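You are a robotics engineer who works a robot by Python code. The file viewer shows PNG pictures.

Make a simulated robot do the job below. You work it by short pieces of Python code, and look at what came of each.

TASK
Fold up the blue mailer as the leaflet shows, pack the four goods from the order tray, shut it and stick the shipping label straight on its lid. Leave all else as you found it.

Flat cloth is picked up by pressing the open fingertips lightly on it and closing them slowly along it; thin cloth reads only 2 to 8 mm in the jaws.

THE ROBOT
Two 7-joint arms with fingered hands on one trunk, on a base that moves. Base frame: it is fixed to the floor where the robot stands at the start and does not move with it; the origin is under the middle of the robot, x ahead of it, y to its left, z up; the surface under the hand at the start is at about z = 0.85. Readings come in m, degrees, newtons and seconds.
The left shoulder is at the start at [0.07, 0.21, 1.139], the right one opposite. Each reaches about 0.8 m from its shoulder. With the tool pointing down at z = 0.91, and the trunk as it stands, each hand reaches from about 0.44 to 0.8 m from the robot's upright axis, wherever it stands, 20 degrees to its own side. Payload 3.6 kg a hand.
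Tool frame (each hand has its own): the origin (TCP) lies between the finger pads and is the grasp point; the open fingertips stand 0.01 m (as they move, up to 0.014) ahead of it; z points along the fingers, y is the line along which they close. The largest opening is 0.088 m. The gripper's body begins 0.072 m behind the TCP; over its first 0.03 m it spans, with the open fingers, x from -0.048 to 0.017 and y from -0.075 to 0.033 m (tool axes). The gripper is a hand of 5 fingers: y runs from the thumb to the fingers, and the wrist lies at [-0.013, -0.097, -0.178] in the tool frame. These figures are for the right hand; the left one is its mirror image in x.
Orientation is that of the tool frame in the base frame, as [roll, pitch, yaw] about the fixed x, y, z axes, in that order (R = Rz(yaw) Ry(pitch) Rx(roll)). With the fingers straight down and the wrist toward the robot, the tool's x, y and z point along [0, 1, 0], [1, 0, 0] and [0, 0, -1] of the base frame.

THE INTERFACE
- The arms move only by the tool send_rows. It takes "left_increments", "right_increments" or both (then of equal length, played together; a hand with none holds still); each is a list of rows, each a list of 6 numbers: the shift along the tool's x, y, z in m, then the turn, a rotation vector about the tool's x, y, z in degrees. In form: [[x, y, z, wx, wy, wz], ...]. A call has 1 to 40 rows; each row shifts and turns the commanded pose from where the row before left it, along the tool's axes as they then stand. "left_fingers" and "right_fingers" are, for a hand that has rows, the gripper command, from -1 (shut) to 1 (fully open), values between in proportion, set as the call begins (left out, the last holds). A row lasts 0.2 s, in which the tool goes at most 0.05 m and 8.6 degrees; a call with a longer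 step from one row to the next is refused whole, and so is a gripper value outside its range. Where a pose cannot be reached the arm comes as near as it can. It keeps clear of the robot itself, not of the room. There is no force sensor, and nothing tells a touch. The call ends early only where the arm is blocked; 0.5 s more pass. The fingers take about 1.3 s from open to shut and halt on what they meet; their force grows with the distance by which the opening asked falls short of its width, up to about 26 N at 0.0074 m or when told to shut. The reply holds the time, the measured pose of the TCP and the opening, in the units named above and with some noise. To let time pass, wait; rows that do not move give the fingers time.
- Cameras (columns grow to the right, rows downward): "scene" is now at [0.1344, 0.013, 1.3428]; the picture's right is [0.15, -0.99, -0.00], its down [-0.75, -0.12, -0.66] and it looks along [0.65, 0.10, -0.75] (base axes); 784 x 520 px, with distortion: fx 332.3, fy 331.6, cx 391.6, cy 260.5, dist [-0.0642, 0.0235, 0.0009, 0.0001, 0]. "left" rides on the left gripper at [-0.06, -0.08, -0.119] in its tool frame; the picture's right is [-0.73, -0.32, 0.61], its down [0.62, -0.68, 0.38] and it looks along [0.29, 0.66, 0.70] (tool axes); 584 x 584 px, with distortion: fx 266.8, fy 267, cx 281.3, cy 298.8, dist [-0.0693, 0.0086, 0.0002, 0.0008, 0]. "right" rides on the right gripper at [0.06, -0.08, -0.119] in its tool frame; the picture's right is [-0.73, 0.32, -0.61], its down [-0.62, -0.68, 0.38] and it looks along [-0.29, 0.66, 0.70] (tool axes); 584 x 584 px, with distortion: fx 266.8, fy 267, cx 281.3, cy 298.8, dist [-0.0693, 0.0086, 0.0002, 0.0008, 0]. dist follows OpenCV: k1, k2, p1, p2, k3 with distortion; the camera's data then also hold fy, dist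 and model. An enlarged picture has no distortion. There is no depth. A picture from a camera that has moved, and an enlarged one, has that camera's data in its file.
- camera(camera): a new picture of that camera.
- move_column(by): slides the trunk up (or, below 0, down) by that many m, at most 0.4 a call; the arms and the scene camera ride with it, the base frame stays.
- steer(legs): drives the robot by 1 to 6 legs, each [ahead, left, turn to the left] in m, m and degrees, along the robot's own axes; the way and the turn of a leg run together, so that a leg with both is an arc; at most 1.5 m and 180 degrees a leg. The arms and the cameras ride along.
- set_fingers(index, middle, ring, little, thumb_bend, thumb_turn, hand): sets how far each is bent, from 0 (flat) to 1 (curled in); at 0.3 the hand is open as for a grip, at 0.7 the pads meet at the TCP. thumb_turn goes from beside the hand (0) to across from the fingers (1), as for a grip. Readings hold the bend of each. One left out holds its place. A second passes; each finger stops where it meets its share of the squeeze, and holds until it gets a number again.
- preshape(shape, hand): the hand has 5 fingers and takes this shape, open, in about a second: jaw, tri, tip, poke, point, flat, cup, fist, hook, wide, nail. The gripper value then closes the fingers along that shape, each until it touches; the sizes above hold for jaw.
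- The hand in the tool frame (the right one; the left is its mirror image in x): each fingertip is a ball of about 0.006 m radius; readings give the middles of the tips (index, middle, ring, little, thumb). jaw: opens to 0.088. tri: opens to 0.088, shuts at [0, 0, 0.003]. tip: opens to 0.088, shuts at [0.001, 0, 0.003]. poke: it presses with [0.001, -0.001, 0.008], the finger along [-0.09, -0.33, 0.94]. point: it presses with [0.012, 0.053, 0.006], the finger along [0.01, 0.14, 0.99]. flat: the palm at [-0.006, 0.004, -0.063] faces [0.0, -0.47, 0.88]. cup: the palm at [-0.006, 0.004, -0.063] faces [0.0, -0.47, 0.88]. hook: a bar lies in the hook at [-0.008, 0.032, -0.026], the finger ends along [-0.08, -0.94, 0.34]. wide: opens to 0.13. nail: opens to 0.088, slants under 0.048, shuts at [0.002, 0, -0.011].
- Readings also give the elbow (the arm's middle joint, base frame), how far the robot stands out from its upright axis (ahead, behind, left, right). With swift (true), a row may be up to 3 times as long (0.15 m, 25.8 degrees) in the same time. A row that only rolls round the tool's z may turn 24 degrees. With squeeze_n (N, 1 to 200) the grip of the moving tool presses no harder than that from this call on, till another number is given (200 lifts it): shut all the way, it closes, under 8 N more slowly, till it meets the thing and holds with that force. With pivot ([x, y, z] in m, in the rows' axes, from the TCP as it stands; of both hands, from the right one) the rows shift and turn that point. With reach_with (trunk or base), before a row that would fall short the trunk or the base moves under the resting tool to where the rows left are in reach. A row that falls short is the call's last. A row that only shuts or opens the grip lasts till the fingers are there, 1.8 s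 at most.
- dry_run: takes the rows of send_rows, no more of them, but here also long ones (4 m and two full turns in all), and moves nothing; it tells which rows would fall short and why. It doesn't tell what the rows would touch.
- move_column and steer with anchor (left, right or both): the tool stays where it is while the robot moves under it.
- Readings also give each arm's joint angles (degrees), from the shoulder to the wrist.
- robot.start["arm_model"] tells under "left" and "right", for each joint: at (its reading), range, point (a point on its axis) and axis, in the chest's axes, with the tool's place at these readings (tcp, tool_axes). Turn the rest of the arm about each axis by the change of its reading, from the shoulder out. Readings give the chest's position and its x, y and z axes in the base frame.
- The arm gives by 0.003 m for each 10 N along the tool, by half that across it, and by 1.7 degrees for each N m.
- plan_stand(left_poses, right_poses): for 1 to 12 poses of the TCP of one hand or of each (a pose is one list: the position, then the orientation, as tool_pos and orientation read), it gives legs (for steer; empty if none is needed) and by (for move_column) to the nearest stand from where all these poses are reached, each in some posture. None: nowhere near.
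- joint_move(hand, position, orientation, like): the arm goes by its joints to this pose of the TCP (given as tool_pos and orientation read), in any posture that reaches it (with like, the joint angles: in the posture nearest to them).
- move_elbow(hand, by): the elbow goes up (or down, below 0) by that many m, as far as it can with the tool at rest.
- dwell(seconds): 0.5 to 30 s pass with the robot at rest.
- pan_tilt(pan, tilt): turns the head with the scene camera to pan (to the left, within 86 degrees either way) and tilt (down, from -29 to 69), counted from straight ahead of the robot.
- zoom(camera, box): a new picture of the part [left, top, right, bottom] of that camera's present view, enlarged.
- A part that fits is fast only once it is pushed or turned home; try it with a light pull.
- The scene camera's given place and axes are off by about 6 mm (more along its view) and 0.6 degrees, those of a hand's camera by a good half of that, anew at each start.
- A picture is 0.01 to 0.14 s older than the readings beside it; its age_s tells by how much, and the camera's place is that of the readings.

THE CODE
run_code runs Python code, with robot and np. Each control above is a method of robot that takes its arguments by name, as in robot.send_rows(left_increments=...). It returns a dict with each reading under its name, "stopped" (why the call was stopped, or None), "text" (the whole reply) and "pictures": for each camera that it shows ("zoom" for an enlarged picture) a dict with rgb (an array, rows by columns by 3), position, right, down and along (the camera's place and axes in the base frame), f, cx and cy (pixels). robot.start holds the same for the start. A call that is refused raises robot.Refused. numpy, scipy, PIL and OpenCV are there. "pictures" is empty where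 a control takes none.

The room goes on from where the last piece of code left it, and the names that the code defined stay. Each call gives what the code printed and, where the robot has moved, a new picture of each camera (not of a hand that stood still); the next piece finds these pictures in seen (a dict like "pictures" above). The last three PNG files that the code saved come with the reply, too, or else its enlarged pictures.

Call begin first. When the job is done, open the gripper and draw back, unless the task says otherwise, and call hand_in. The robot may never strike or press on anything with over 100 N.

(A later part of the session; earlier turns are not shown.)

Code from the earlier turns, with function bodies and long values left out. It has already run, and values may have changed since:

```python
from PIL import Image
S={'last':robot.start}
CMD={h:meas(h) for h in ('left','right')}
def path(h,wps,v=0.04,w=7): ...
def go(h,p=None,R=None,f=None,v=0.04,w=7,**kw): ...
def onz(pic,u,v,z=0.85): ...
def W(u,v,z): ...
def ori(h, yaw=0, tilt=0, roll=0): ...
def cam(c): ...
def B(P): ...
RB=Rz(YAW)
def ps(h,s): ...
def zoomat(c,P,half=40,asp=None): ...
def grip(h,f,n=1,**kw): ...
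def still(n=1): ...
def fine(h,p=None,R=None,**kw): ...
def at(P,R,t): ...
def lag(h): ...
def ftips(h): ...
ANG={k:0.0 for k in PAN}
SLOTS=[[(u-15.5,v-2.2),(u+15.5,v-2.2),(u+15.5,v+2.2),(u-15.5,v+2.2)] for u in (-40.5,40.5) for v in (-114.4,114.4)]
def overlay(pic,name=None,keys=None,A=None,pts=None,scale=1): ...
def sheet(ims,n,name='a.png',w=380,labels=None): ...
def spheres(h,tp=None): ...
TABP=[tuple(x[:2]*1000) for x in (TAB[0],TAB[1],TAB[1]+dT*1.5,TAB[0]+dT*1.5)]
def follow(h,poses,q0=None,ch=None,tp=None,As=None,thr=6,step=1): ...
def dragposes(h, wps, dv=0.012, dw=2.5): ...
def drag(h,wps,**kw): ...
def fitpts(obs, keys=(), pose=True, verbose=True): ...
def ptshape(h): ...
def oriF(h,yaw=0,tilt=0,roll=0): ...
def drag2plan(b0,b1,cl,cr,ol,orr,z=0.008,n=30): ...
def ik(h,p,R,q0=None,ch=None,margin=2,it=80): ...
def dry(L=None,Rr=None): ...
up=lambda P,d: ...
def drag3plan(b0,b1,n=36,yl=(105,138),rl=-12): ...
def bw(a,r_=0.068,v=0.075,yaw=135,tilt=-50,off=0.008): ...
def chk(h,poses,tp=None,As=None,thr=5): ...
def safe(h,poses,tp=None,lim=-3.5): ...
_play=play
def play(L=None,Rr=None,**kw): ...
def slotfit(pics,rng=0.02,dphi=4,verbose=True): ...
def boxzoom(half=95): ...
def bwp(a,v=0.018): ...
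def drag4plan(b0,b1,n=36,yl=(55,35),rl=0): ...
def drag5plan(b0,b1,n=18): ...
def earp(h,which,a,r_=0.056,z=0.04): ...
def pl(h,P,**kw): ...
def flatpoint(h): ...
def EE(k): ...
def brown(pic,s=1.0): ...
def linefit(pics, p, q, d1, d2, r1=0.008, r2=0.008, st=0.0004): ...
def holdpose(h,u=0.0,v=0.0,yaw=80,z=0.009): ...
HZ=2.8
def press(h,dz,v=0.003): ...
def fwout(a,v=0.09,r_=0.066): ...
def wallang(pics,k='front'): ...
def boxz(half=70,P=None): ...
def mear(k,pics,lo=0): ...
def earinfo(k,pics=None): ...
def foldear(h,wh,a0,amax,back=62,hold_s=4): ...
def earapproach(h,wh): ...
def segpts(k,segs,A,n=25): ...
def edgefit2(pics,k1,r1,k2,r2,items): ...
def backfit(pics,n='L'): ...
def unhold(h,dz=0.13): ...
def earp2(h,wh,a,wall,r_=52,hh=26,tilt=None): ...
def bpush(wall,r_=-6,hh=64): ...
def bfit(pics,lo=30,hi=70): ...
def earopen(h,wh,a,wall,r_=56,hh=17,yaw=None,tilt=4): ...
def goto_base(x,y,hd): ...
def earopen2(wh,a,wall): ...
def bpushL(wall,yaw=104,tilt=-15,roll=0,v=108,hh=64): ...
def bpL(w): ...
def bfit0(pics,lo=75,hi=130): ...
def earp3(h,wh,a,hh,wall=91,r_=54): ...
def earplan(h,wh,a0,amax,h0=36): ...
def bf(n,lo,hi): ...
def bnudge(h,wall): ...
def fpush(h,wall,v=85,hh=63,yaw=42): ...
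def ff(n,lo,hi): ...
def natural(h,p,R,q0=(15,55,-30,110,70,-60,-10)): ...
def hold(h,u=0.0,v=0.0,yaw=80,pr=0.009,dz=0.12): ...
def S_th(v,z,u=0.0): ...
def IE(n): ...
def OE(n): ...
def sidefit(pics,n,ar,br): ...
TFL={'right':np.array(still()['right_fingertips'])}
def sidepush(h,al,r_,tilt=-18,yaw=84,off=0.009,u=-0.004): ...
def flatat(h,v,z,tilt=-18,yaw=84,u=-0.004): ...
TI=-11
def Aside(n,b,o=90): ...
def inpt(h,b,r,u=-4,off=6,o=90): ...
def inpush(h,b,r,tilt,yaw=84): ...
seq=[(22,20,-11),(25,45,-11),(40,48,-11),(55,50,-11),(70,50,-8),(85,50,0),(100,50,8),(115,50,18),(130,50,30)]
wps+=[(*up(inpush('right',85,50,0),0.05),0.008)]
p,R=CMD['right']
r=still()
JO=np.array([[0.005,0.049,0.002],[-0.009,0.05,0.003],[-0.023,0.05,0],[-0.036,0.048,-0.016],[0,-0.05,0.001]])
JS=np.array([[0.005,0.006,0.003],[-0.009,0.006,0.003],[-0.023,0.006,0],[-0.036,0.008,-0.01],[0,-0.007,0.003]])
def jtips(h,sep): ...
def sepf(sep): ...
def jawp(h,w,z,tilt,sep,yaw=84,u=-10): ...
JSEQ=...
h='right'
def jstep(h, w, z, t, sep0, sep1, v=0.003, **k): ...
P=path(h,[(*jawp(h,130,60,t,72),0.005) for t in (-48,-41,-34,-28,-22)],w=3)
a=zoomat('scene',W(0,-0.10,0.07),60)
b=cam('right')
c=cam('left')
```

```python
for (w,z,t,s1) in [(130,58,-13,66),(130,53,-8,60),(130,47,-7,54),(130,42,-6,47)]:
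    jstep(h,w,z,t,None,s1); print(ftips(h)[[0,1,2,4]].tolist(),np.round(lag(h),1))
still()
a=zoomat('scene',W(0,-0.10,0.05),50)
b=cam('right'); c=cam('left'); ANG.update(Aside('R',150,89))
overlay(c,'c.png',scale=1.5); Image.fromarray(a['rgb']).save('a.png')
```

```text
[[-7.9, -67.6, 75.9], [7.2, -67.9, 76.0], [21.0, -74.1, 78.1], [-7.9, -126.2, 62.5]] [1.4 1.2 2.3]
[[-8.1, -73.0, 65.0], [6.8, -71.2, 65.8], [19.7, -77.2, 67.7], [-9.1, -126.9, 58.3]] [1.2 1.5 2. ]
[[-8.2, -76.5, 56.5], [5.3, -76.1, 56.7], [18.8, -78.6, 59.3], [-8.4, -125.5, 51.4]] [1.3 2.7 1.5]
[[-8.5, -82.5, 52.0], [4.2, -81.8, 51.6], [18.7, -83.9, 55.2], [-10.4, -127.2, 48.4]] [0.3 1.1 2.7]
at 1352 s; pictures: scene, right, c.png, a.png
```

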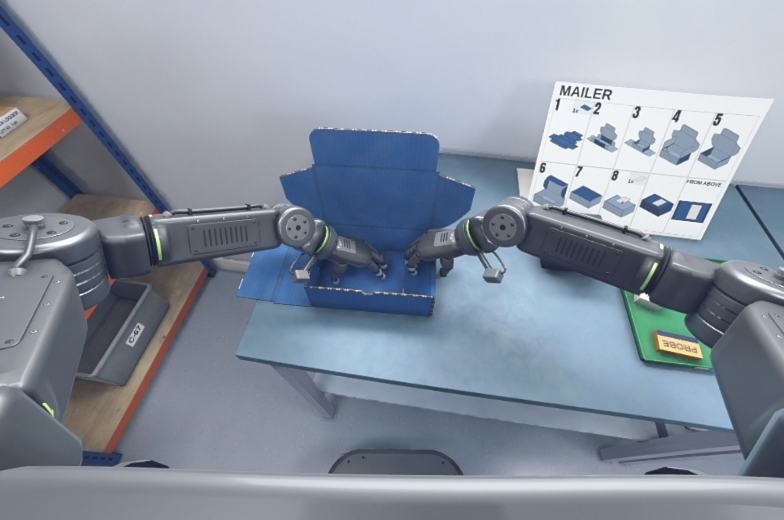

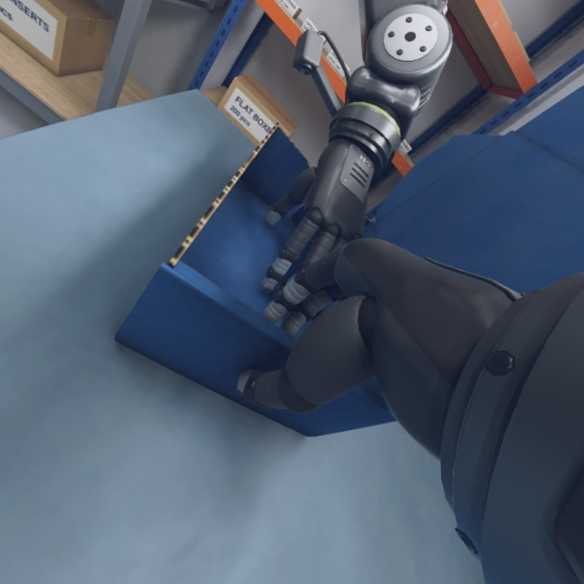

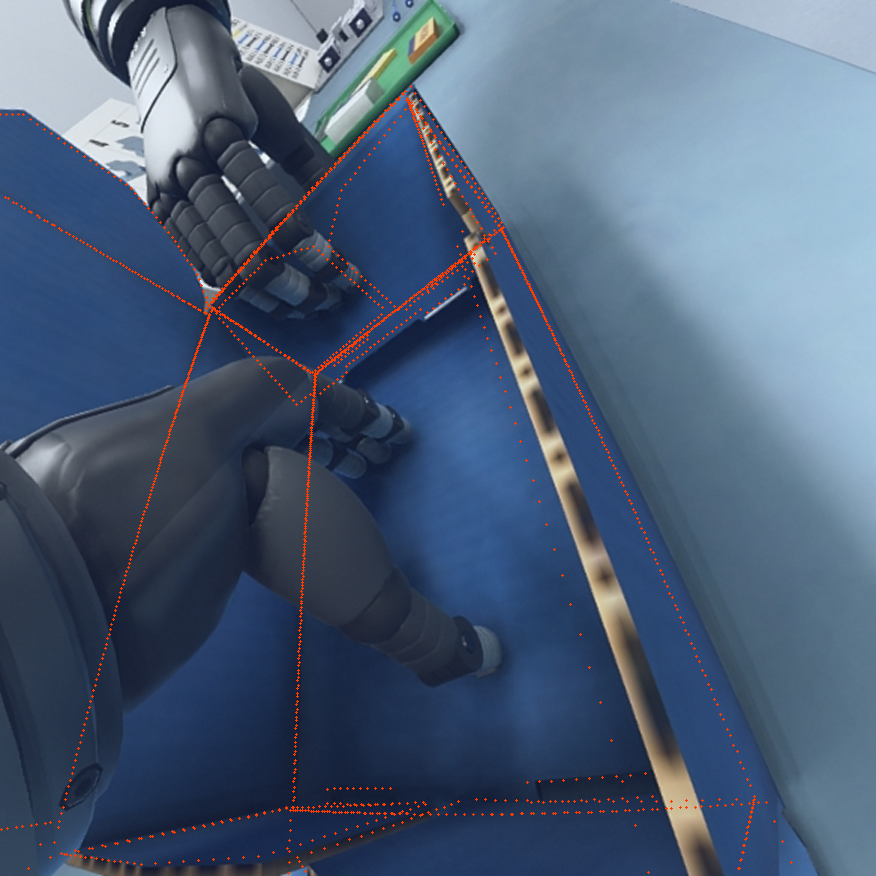

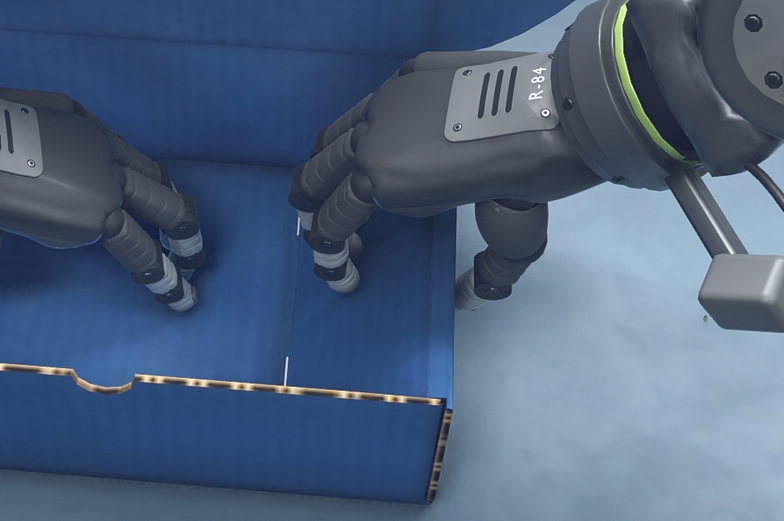

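```python
for (w,z,t,s1) in [(130,34,-5,40),(130,28,-4,33),(130,25,-3,27)]:
    jstep(h,w,z,t,None,s1); print(ftips(h)[[0,1,2,4]].tolist(),np.round(lag(h),1))
still(); print(ftips(h))
a=zoomat('scene',W(0,-0.10,0.03),45)
c=zoomat('left',W(0,-0.11,0.02),60); ANG.update(Aside('R',178,90))
Image.fromarray(c['rgb']).save('c.png'); Image.fromarray(a['rgb']).save('a.png')
```

```text
[[-10.0, -88.3, 42.0], [3.1, -89.8, 41.0], [17.5, -90.4, 44.9], [-9.5, -127.0, 39.3]] [0.3 1.7 2.4]
[[-10.3, -94.4, 34.7], [5.0, -93.8, 35.1], [17.7, -94.5, 37.0], [-7.4, -126.4, 33.4]] [1.8 2.3 2.6]
[[-11.9, -95.7, 34.4], [2.7, -94.6, 34.2], [17.5, -94.5, 37.5], [-9.6, -124.6, 33.4]] [0.7 4.7 6.5]
[[ -11.3  -95.    34.4]
 [   2.4  -94.5   34.3]
 [  17.2  -94.5   37.6]
 [  29.6  -98.1   47.7]
 [  -9.9 -124.6   33.5]]
at 1363 s; pictures: scene, right, c.png, a.png
```

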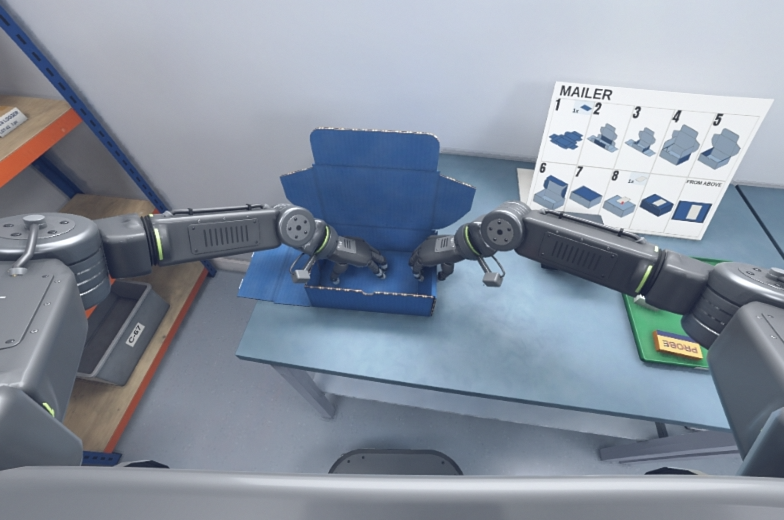

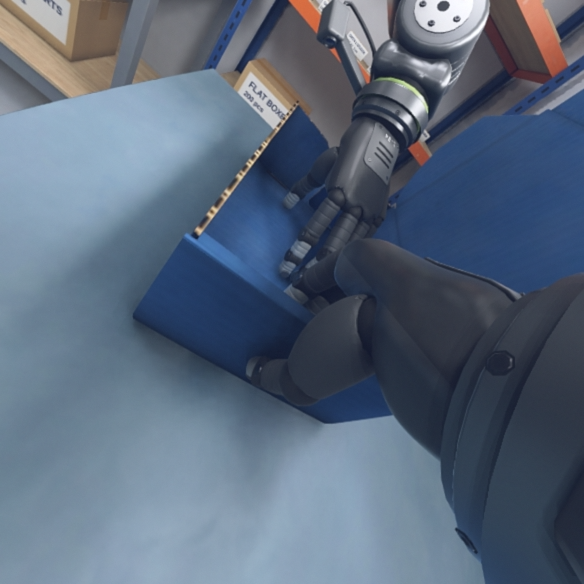

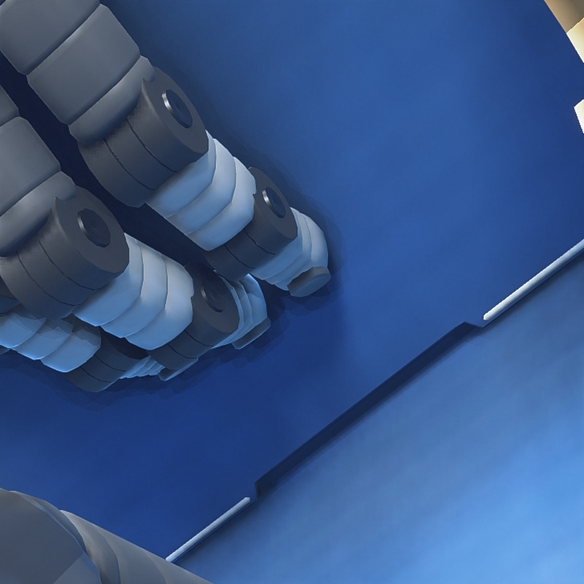

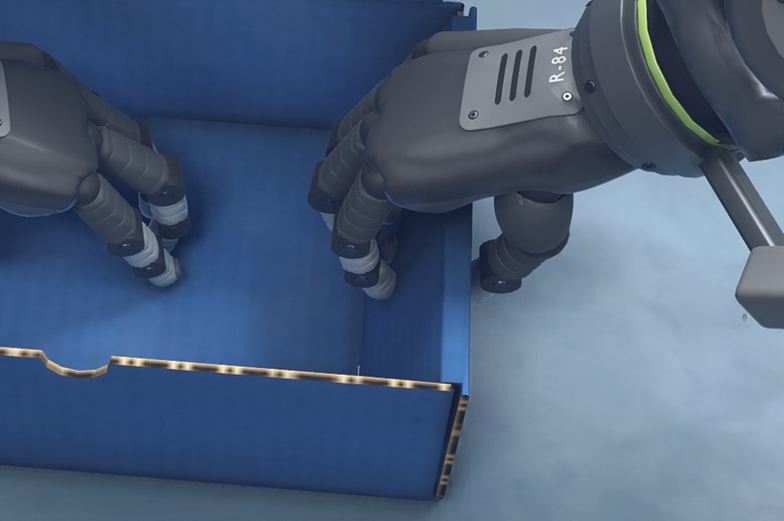

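```python
p,R=CMD[h]; go(h,p+RB@[0,0.001,0.004],R,v=0.002,quiet=True); still(); print(ftips(h)[[0,1,2,4]].tolist(),np.round(lag(h),1))
for sep in (22,17,12):
    p,R=CMD[h]; grip(h,sepf(sep),n=3); r=still(); print(sep,ftips(h)[[0,1,2,4]].tolist(),np.round(lag(h),1),r['right_opening'] if 'right_opening' in r else '')
a=zoomat('scene',W(0,-0.10,0.03),45)
c=zoomat('left',W(0,-0.11,0.02),60)
Image.fromarray(c['rgb']).save('c.png'); Image.fromarray(a['rgb']).save('a.png'); print(r['text'])
```

```text
[[-11.1, -95.1, 34.9], [2.7, -94.8, 34.8], [17.4, -94.6, 38.0], [-9.8, -124.6, 34.2]] [0.6 3.7 3.2]
22 [[-9.8, -100.5, 35.6], [3.0, -99.9, 35.9], [16.7, -98.8, 38.0], [-9.0, -126.0, 34.2]] [1.1 1.3 2.9] 0.0168
17 [[-12.0, -102.0, 35.0], [3.3, -100.8, 35.4], [16.9, -101.7, 37.0], [-9.0, -125.9, 35.8]] [1.4 0.4 2.4] 0.0158
12 [[-11.3, -103.6, 35.1], [3.3, -102.0, 35.3], [18.1, -102.1, 38.6], [-9.0, -126.1, 35.7]] [1.5 0.3 2.3] 0.0157
t: 1372.2
left_tool_pos: [0.4473, 0.2482, 0.8616]
left_orientation: [178.4, -0.4, 25.5]
left_opening: 0.0781
left_shape: jaw
left_bend: [0.3, 0.3, 0.3, 0.32, 0.38, 0.97]
left_fingertips: [[-0.0057, 0.0492, 0.0023], [0.0089, 0.0496, 0.0037], [0.0225, 0.0503, 0.0006], [0.0365, 0.0469, -0.0161], [-0.0007, -0.048, 0.0005]]
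left_joint angles: [70.7, 38.4, -103.9, 87.6, 104.7, -31.8, -47.2]
left_elbow: [0.1928, 0.4831, 1.1672]
right_tool_pos: [0.4742, 0.1033, 0.8863]
right_orientation: [177.1, 0.1, -175.2]
right_opening: 0.0157
right_shape: jaw
right_bend: [0.66, 0.64, 0.62, 0.64, 0.63, 1.0]
right_fingertips: [[0.0054, 0.011, 0.0017], [-0.009, 0.014, 0.0017], [-0.0237, 0.0156, -0.0015], [-0.0352, 0.0146, -0.0097], [0.0008, -0.0111, 0.0]]
right_joint angles: [56.5, 40.4, -81.2, 94.7, 85.5, -43.8, -35.2]
right_elbow: [0.3749, -0.2588, 1.1288]
trunk travel left (down, up): [-0.799, 0.141]
robot x, y, heading: [-0.0048, 0.04, 15.7]
stands out: [0.544, 0.267, 0.451, 0.458]
chest position: [-0.0008, 0.0352, 1.2617]
chest axes: [[0.962, 0.273, -0.0009], [-0.273, 0.962, 0.0006], [0.0011, -0.0003, 1.0]]
head pan, tilt: [0.0, 55.1]
at 1373 s; pictures: scene, right, c.png, a.png
```

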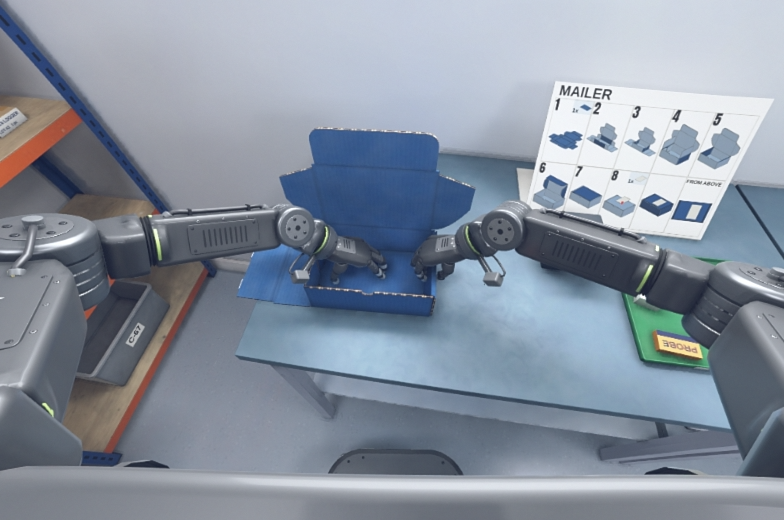

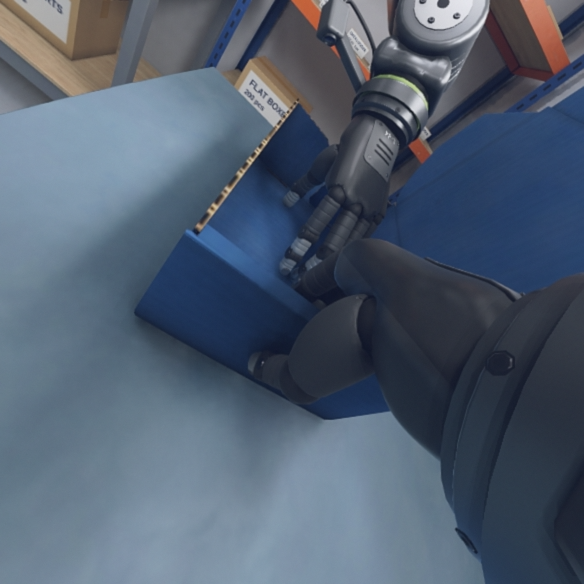

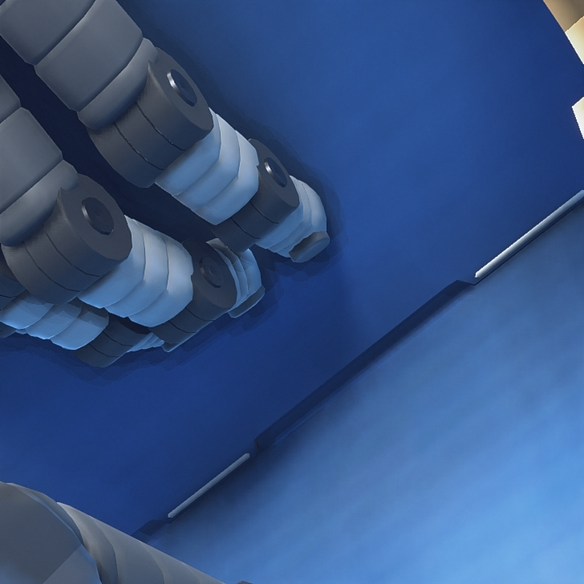

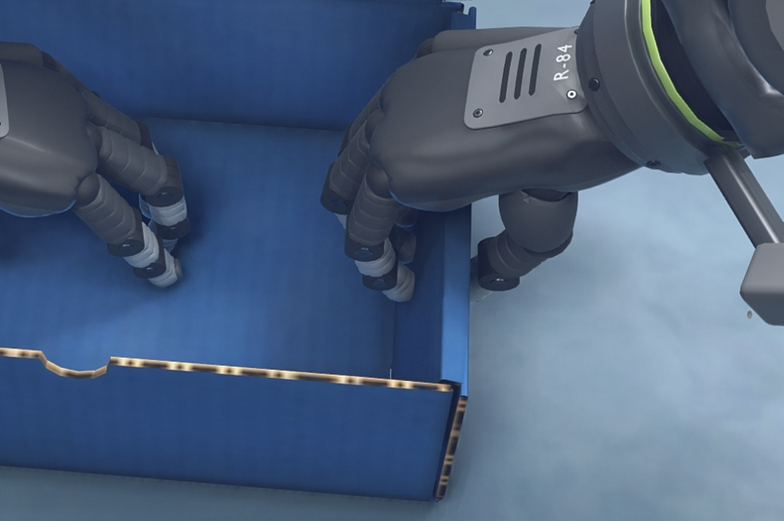

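```python
print(SLOTS, HZ)
for px in [(170,515),(247,456),(478,275),(583,195)]:
    print(px,[np.round(B(onz(c,px[0],px[1],0.85+z))*1000,1) for z in (0.003,0.005)])
for px in [(391,370)]:
    print(px,[np.round(B(onz(a,px[0],px[1],0.85+z))*1000,1) for z in (0.003,0.005)])
c2=zoomat('left',W(0.04,-0.112,0.004),22); overlay(c2,'c.png',keys=['inR','base'],A=Aside('R',180,90))
c3=zoomat('left',W(-0.04,-0.112,0.004),22); overlay(c3,'b.png',keys=['inR','base'],A=Aside('R',180,90))
```

```text
[[(-56.0, -116.60000000000001), (-25.0, -116.60000000000001), (-25.0, -112.2), (-56.0, -112.2)], [(-56.0, 112.2), (-25.0, 112.2), (-25.0, 116.60000000000001), (-56.0, 116.60000000000001)], [(25.0, -116.60000000000001), (56.0, -116.60000000000001), (56.0, -112.2), (25.0, -112.2)], [(25.0, 112.2), (56.0, 112.2), (56.0, 116.60000000000001), (25.0, 116.60000000000001)]] 2.8
(170, 515) [array([  53.3, -106.3,    3. ]), array([  51. , -102.9,    5. ])]
(247, 456) [array([  30.3, -106.1,    3. ]), array([  28.4, -102.8,    5. ])]
(478, 275) [array([ -29. , -106.8,    3. ]), array([ -29.9, -103.5,    5. ])]
(583, 195) [array([ -51.9, -106.5,    3. ]), array([ -52.4, -103.2,    5. ])]
(391, 370) [array([ -29.3, -103.7,    3. ]), array([ -30.4, -103.6,    5. ])]
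at 1376 s; pictures: c.png, b.png
```

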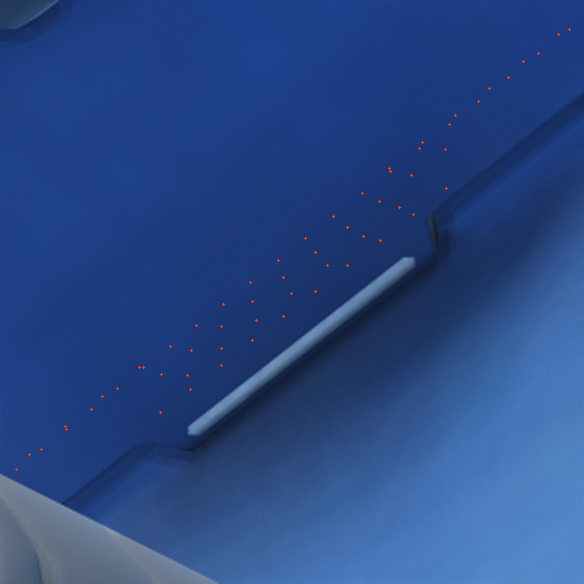

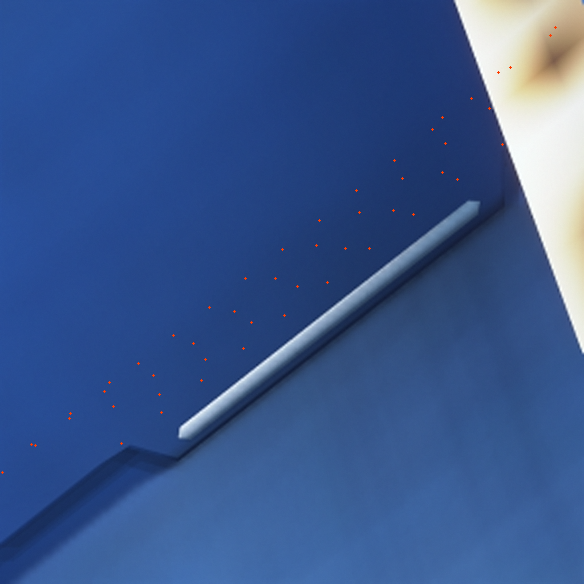

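```python
for i in range(3):
    p,R=CMD[h]; go(h,p+RB@[0,0,0.002],R,v=0.002,quiet=True); r=still(); print(ftips(h)[[0,1,2,4]].tolist(),np.round(lag(h),1),r['right_opening'])
c=zoomat('left',W(0,-0.11,0.02),60); overlay(c,'c.png',keys=['base'])
a=zoomat('scene',W(0,-0.10,0.03),45); Image.fromarray(a['rgb']).save('a.png')
```

```text
[[-12.0, -106.2, 33.2], [1.6, -106.5, 35.2], [14.9, -105.2, 36.9], [-12.0, -123.5, 34.3]] [-1.  -0.1  0.1] 0.0103
[[-9.6, -107.4, 33.8], [3.6, -107.8, 34.3], [17.5, -106.9, 38.3], [-7.5, -125.0, 34.9]] [ 1.4 -1.2 -1.3] 0.0092
[[-12.3, -107.0, 34.7], [0.9, -107.4, 35.2], [15.3, -107.3, 38.5], [-10.2, -124.6, 35.8]] [-1.2 -0.8 -2.4] 0.0089
at 1383 s; pictures: scene, right, c.png, a.png
```

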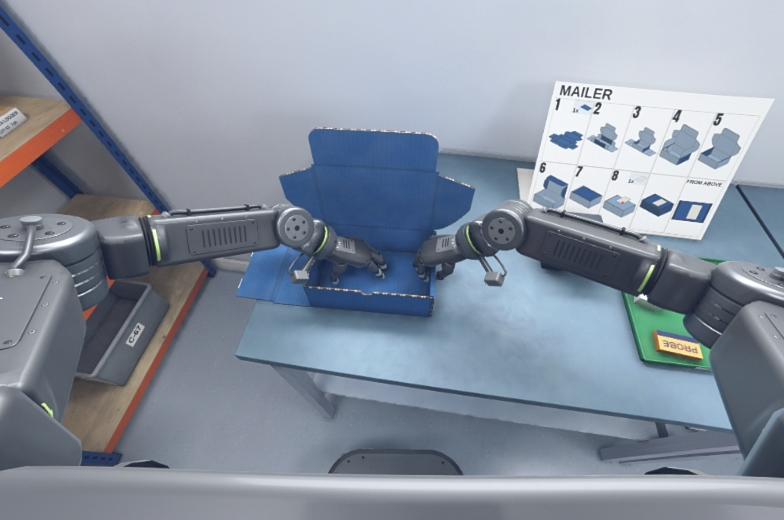

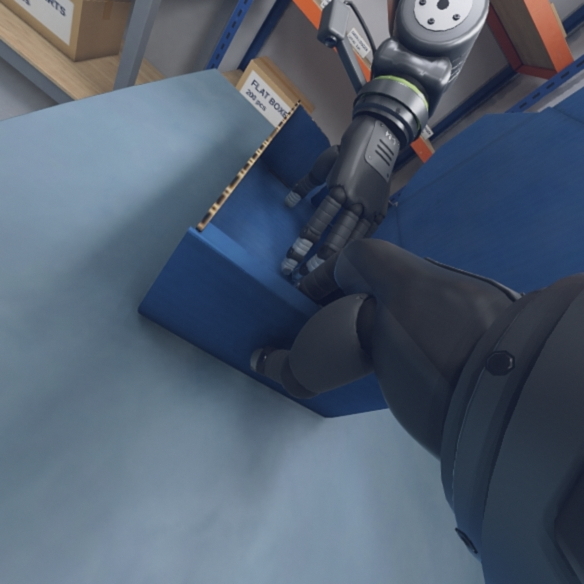

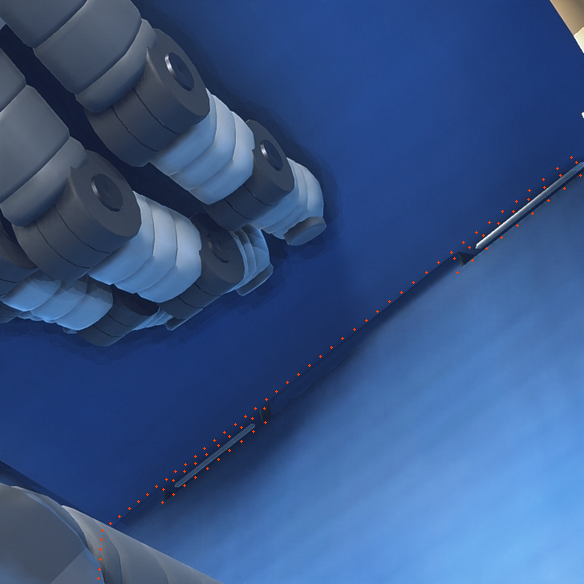

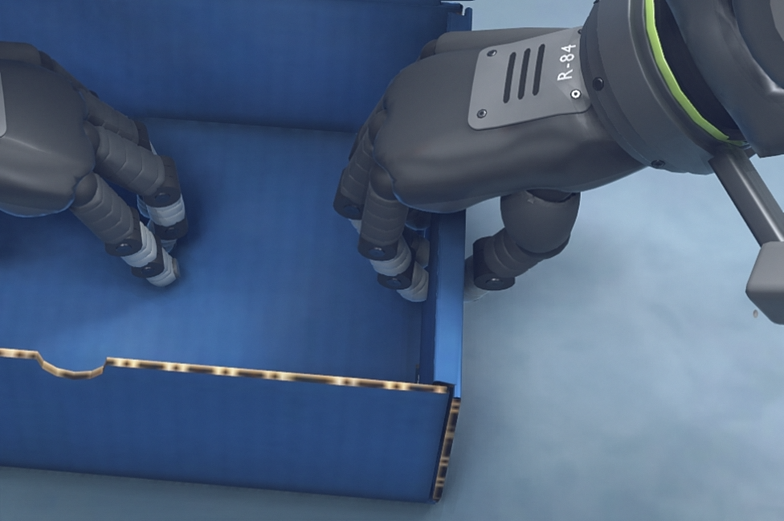

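```python
p,R=CMD[h]; go(h,p+RB@[0,-0.0005,-0.005],R,v=0.002,quiet=True); r=still(); print(ftips(h)[[0,1,2,4]].tolist(),np.round(lag(h),1),r['right_opening'])
c2=zoomat('left',W(0.04,-0.112,0.004),22); 
p,R=CMD[h]; go(h,p+RB@[0,0,0.003],R,v=0.002,quiet=True)
for sep in (22,28,40,60): grip(h,sepf(sep),n=3)
r=still(2); print(ftips(h)[[0,1,2,4]].tolist())
c3=zoomat('left',W(0.04,-0.112,0.004),22); c4=zoomat('left',W(-0.04,-0.112,0.004),22)
sheet([c2['rgb'],c3['rgb'],c4['rgb']],'c.png')
a=zoomat('scene',W(0,-0.10,0.03),45); Image.fromarray(a['rgb']).save('a.png')
```

```text
[[-11.9, -108.9, 34.1], [3.0, -107.2, 33.3], [16.6, -107.3, 37.5], [-7.6, -124.9, 34.2]] [ 1.3 -0.7  1. ] 0.0081
[[-9.5, -85.2, 37.6], [4.8, -86.1, 38.4], [19.2, -88.1, 40.3], [-10.8, -146.5, 35.9]]
Traceback (most recent call last):
  File "code125", line 7, in <module>
    sheet([c2['rgb'],c3['rgb'],c4['rgb']],'c.png')
    ~~~~~^^^^^^^^^^^^^^^^^^^^^^^^^^^^^^^^^^^^^^^^^
  File "code25", line 9, in sheet
    while len(out)%n: out.append(np.zeros_like(out[0]))
          ~~~~~~~~^~
TypeError: unsupported operand type(s) for %: 'int' and 'str'
at 1396 s; pictures: scene, right, 1203_zoom.png, 1211_zoom.png, 1213_zoom.png
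```

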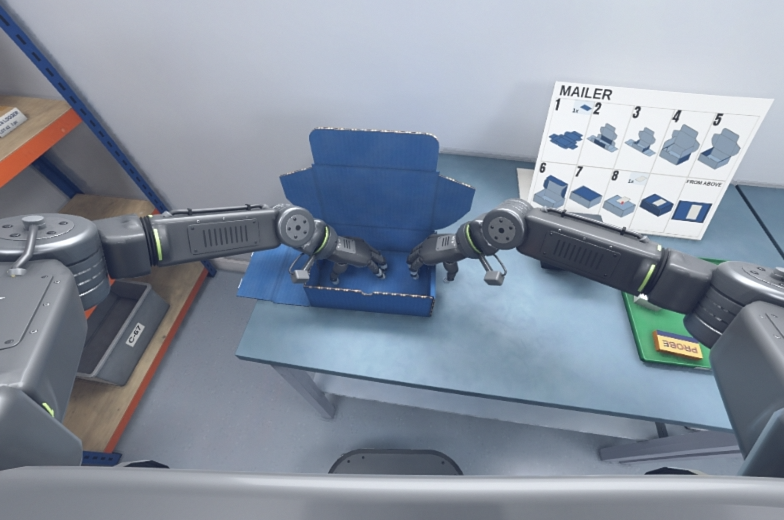

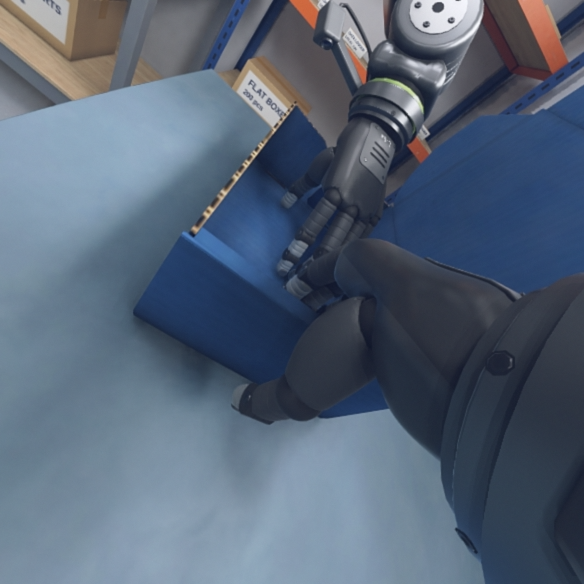

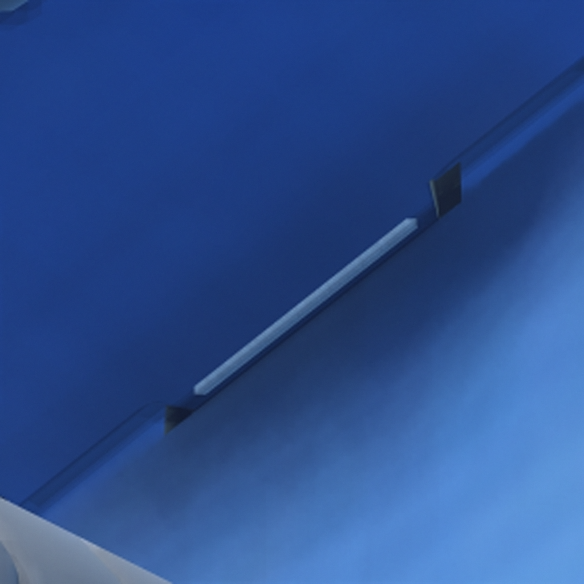

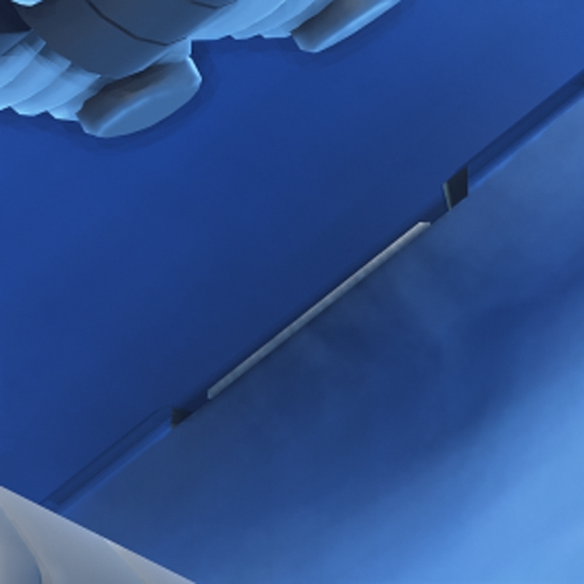

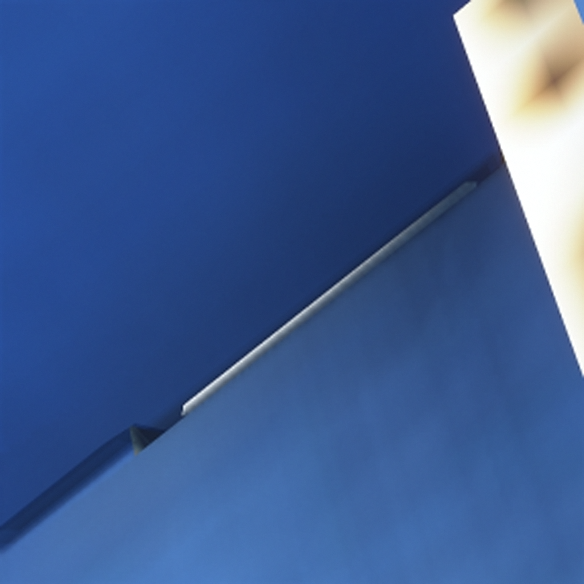

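```python
ANG.update(Aside('R',180,90)); ANG['feR']=90; ANG['beR']=90
P=path('right',[(*up(CMD['right'],0.03),0.008),(*up(CMD['right'],0.13),0.025)]); _play(Rr=P,quiet=True)
unhold('left',0.15)
grip('right',1)
still(); print(ftips('left'),ftips('right'))
a=boxz(90); overlay(a,'a.png'); b=cam('right'); overlay(b,'b.png',scale=1.5); c=cam('left'); overlay(c,'c.png',scale=1.5)
```

```text
[[ -0.6 -17.3 149.7]
 [ 13.9 -13.8 148.8]
 [ 26.9 -11.  151.4]
 [ 39.5  -3.9 168.1]
 [-20.2  79.8 149.5]] [[  -7.5  -63.3  169.2]
 [   7.   -64.5  168.9]
 [  20.7  -66.4  171.3]
 [  33.1  -69.7  187.7]
 [ -13.2 -163.3  165.1]]
at 1406 s; pictures: scene, right, left, a.png, b.png, c.png
```

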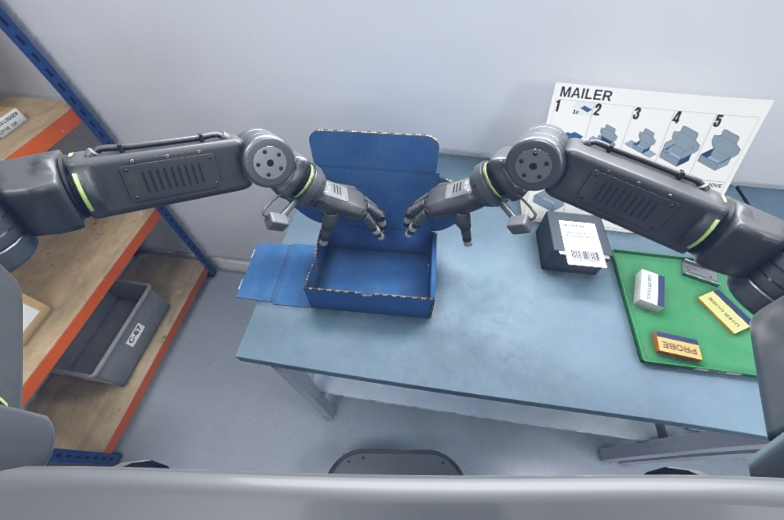

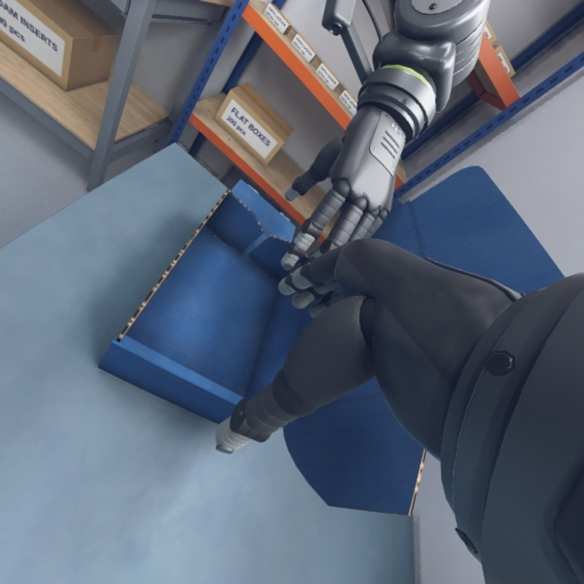

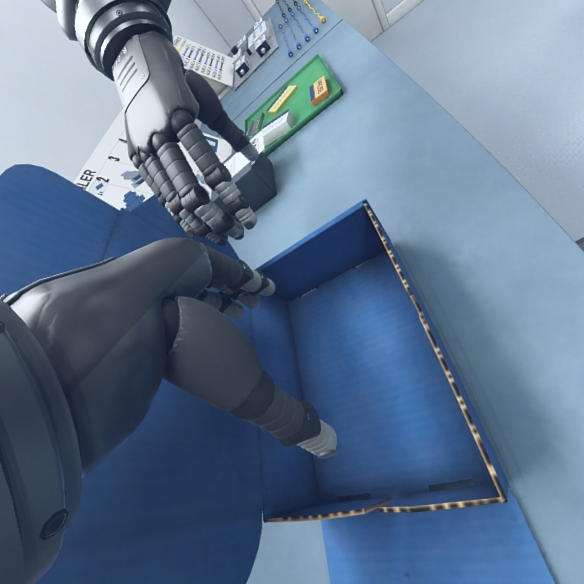

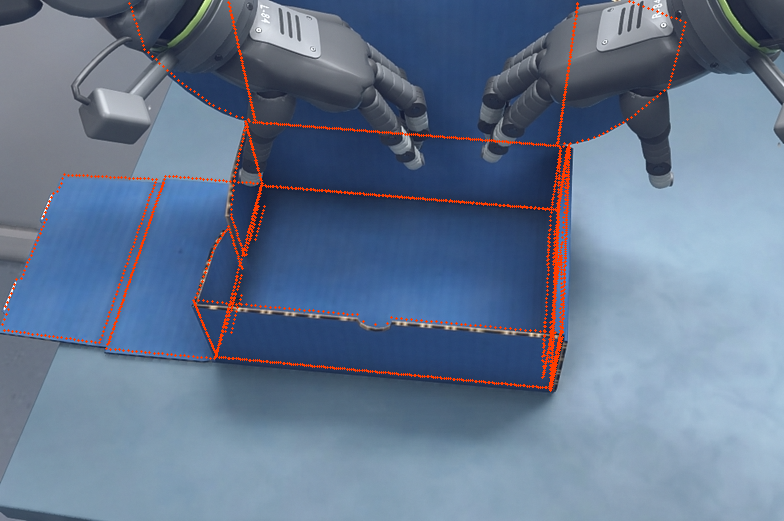

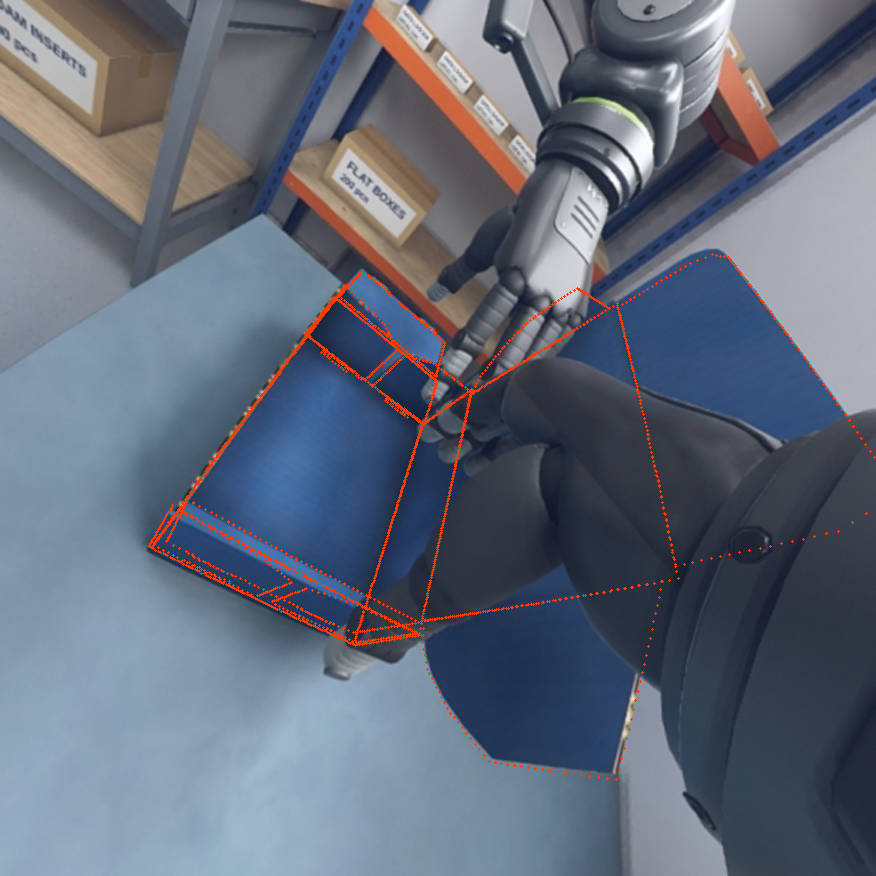

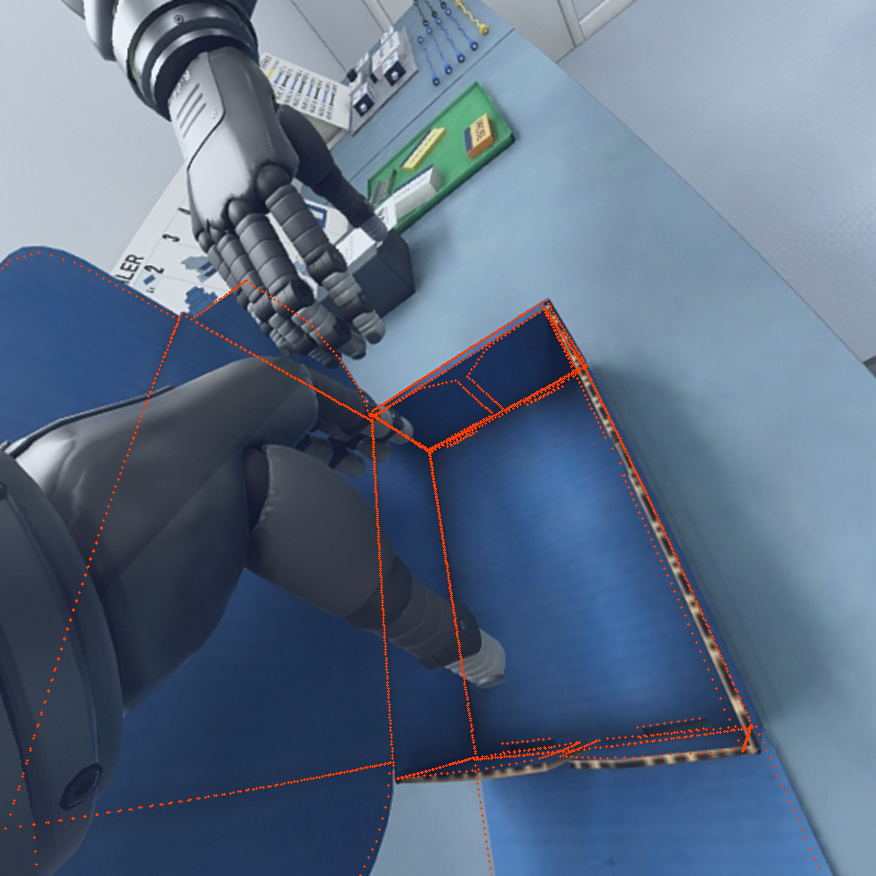

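```python
L=path('left',[(W(-0.10,0.10,0.19),ori('left',65,-5),0.03)]); Rr=path('right',[(W(-0.10,-0.16,0.19),ori('right',65,-5),0.03)])
n=max(len(L),len(Rr)); L+= [L[-1]]*(n-len(L)); Rr+=[Rr[-1]]*(n-len(Rr))
print(chk('left',L),chk('right',Rr)); t=dry(L=L,Rr=Rr)
assert 'every row' in t
play(L=L,Rr=Rr)
goto_base(-0.015,0.225,0); still()
a=cam('scene'); overlay(a,'a.png',scale=1.5); print(S['last']['left_joint angles'],S['last']['right_joint angles'])
```

```text
{} {}
every row is in reach
left fingertips at the last pose, as now bent (base frame): [[0.369, 0.255, 1.042], [0.381, 0.262, 1.041], [0.392, 0.271, 1.044], [0.4, 0.282, 1.059], [0.316, 0.338, 1.034]]
right fingertips at the last pose, as now bent (base frame): [[0.399, 0.093, 1.044], [0.413, 0.09, 1.043], [0.426, 0.086, 1.046], [0.438, 0.08, 1.062], [0.379, -0.005, 1.037]]
left pos [0.3443 0.2978 1.0384] err mm [ 0.9  0.  -1.6] rot err [-0.   0.2 -0.2] open 0.0878 t 1408.2
right pos [0.3907 0.0436 1.0417] err mm [-0.4  1.4  1.7] rot err [-0.1 -0.1  0. ] open 0.0857 t 1408.2
None [-0.0141, 0.2142, 0.0] tips [-0.1241  0.141   0.1909] [-0.152  -0.0194  0.1936]
[89.3, 70.9, -101.5, 127.3, 96.4, -40.3, -20.8] [65.4, 63.6, -76.4, 137.8, 65.3, -51.5, 16.5]
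at 1411 s; pictures: scene, right, left, a.png
```

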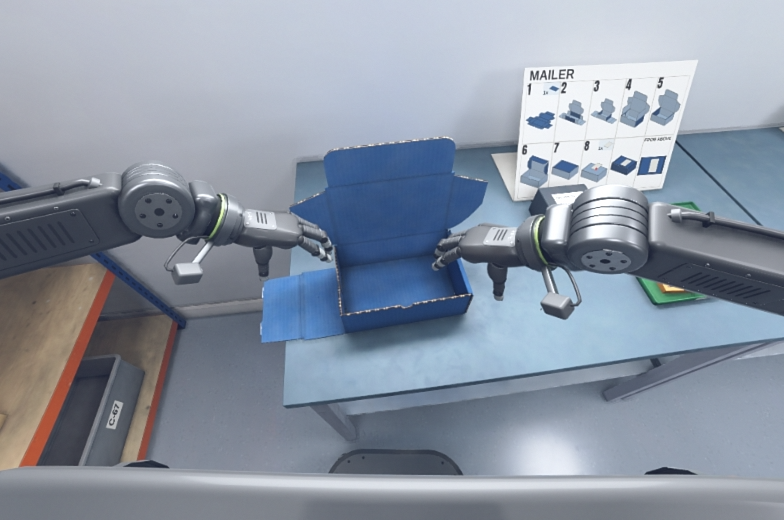

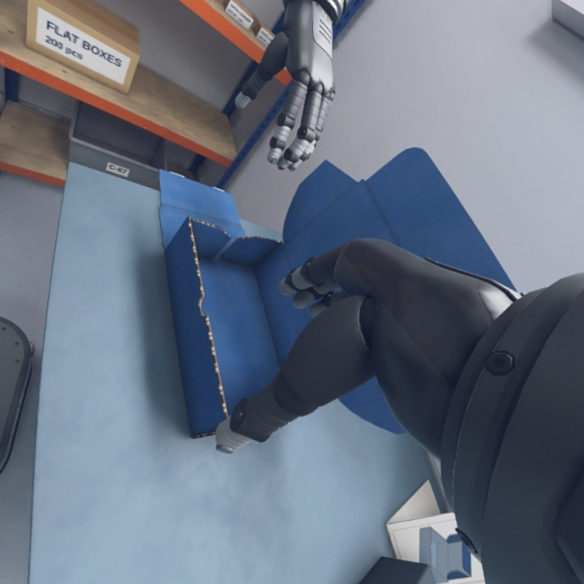

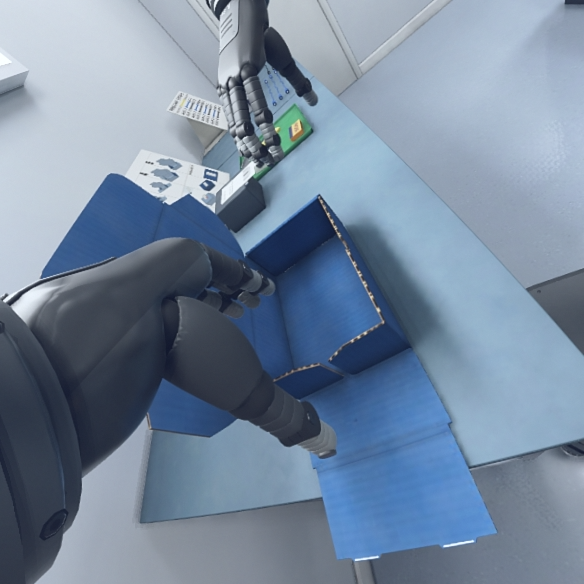

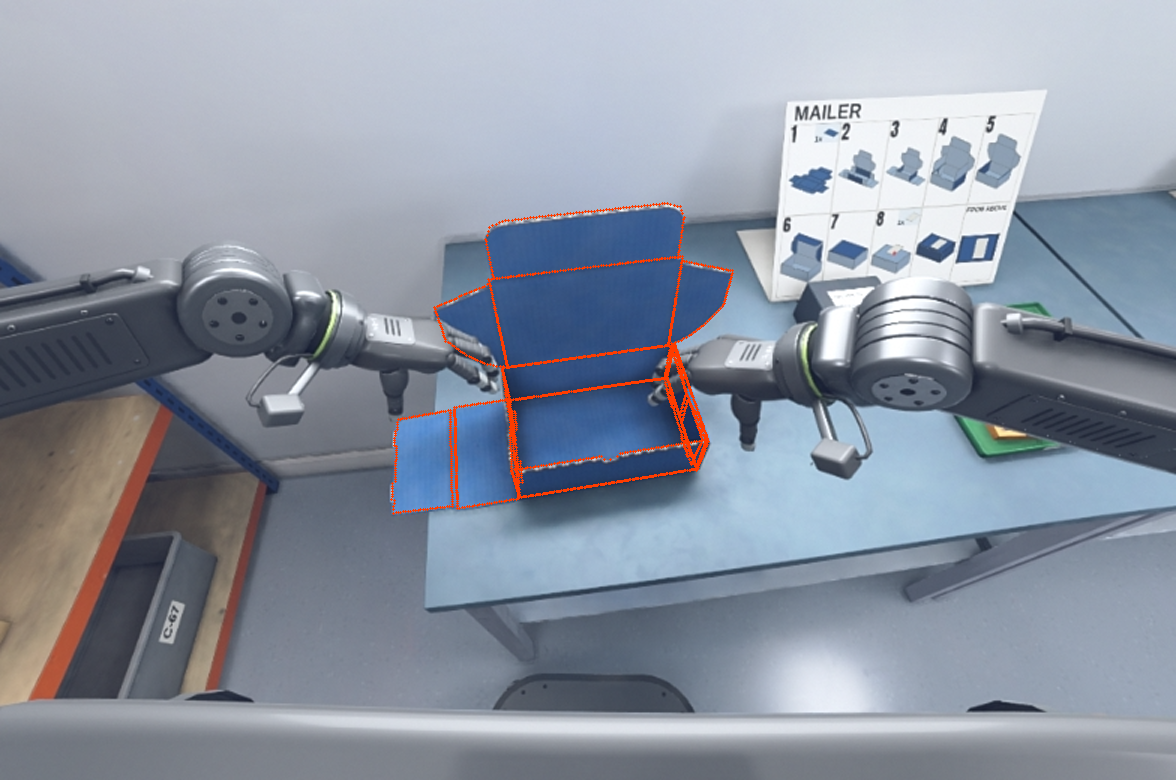

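```python
print(np.round(B(np.array([[*p,850] for p in TABP])/1000)*1000))
go('left',W(-0.03,0.30,0.16),ori('left',80,-8),v=0.03)
hold('right',-0.008,-0.033,75,dz=0.15)
ps('left','flat'); r=still(2); TFL['left']=np.array(r['left_fingertips']); print(TFL['left'])
h='left'
P=path(h,[(*flatat(h,0.31,0.06,TI),0.03),(*flatat(h,0.305,-0.015,TI),0.02)]); print(chk(h,P)); 
dry(L=P+[flatat(h,0.258,-0.015,TI),flatat(h,0.258,0.024,TI)]+[sidepush(h,a,0.07,TI) for a in (25,55,88)]+[inpush(h,*s) for s in seq[:8]])
```

```text
[[ -194.   237.     0.]
 [  463.   211.     0.]
 [  391. -1287.     0.]
 [ -266. -1261.     0.]]
left pos [0.3762 0.5073 1.0101] err mm [0.6 0.1 0.1] rot err [ 0.  -0.1  0. ] open 0.0878 t 1412.9
every row is in reach
right fingertips at the last pose, as now bent (base frame): [[0.457, 0.234, 0.86], [0.471, 0.232, 0.859], [0.485, 0.231, 0.862], [0.498, 0.228, 0.878], [0.454, 0.133, 0.86]]
right pos [0.4589 0.1846 0.8733] err mm [ 0.7  0.8 -0.2] rot err [-0.2  0.1 -0. ] open 0.0857 t 1418.4
lag [2.155  1.4166 7.6004] [ 9.4  9.7 11.5 28.1  7.8] [0.31, 0.31, 0.3, 0.3, 0.33, 0.97]
[[-0.0101  0.0778 -0.0179]
 [ 0.0083  0.0893 -0.0156]
 [ 0.0271  0.0824 -0.0198]
 [ 0.0466  0.0627 -0.0298]
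 [-0.034   0.0486 -0.0395]]
{}
every row is in reach
left fingertips at the last pose, as now bent (base frame): [[0.424, 0.285, 0.929], [0.445, 0.281, 0.923], [0.462, 0.292, 0.929], [0.475, 0.311, 0.945], [0.396, 0.299, 0.958]]
at 1423 s; pictures: scene, right, left
```

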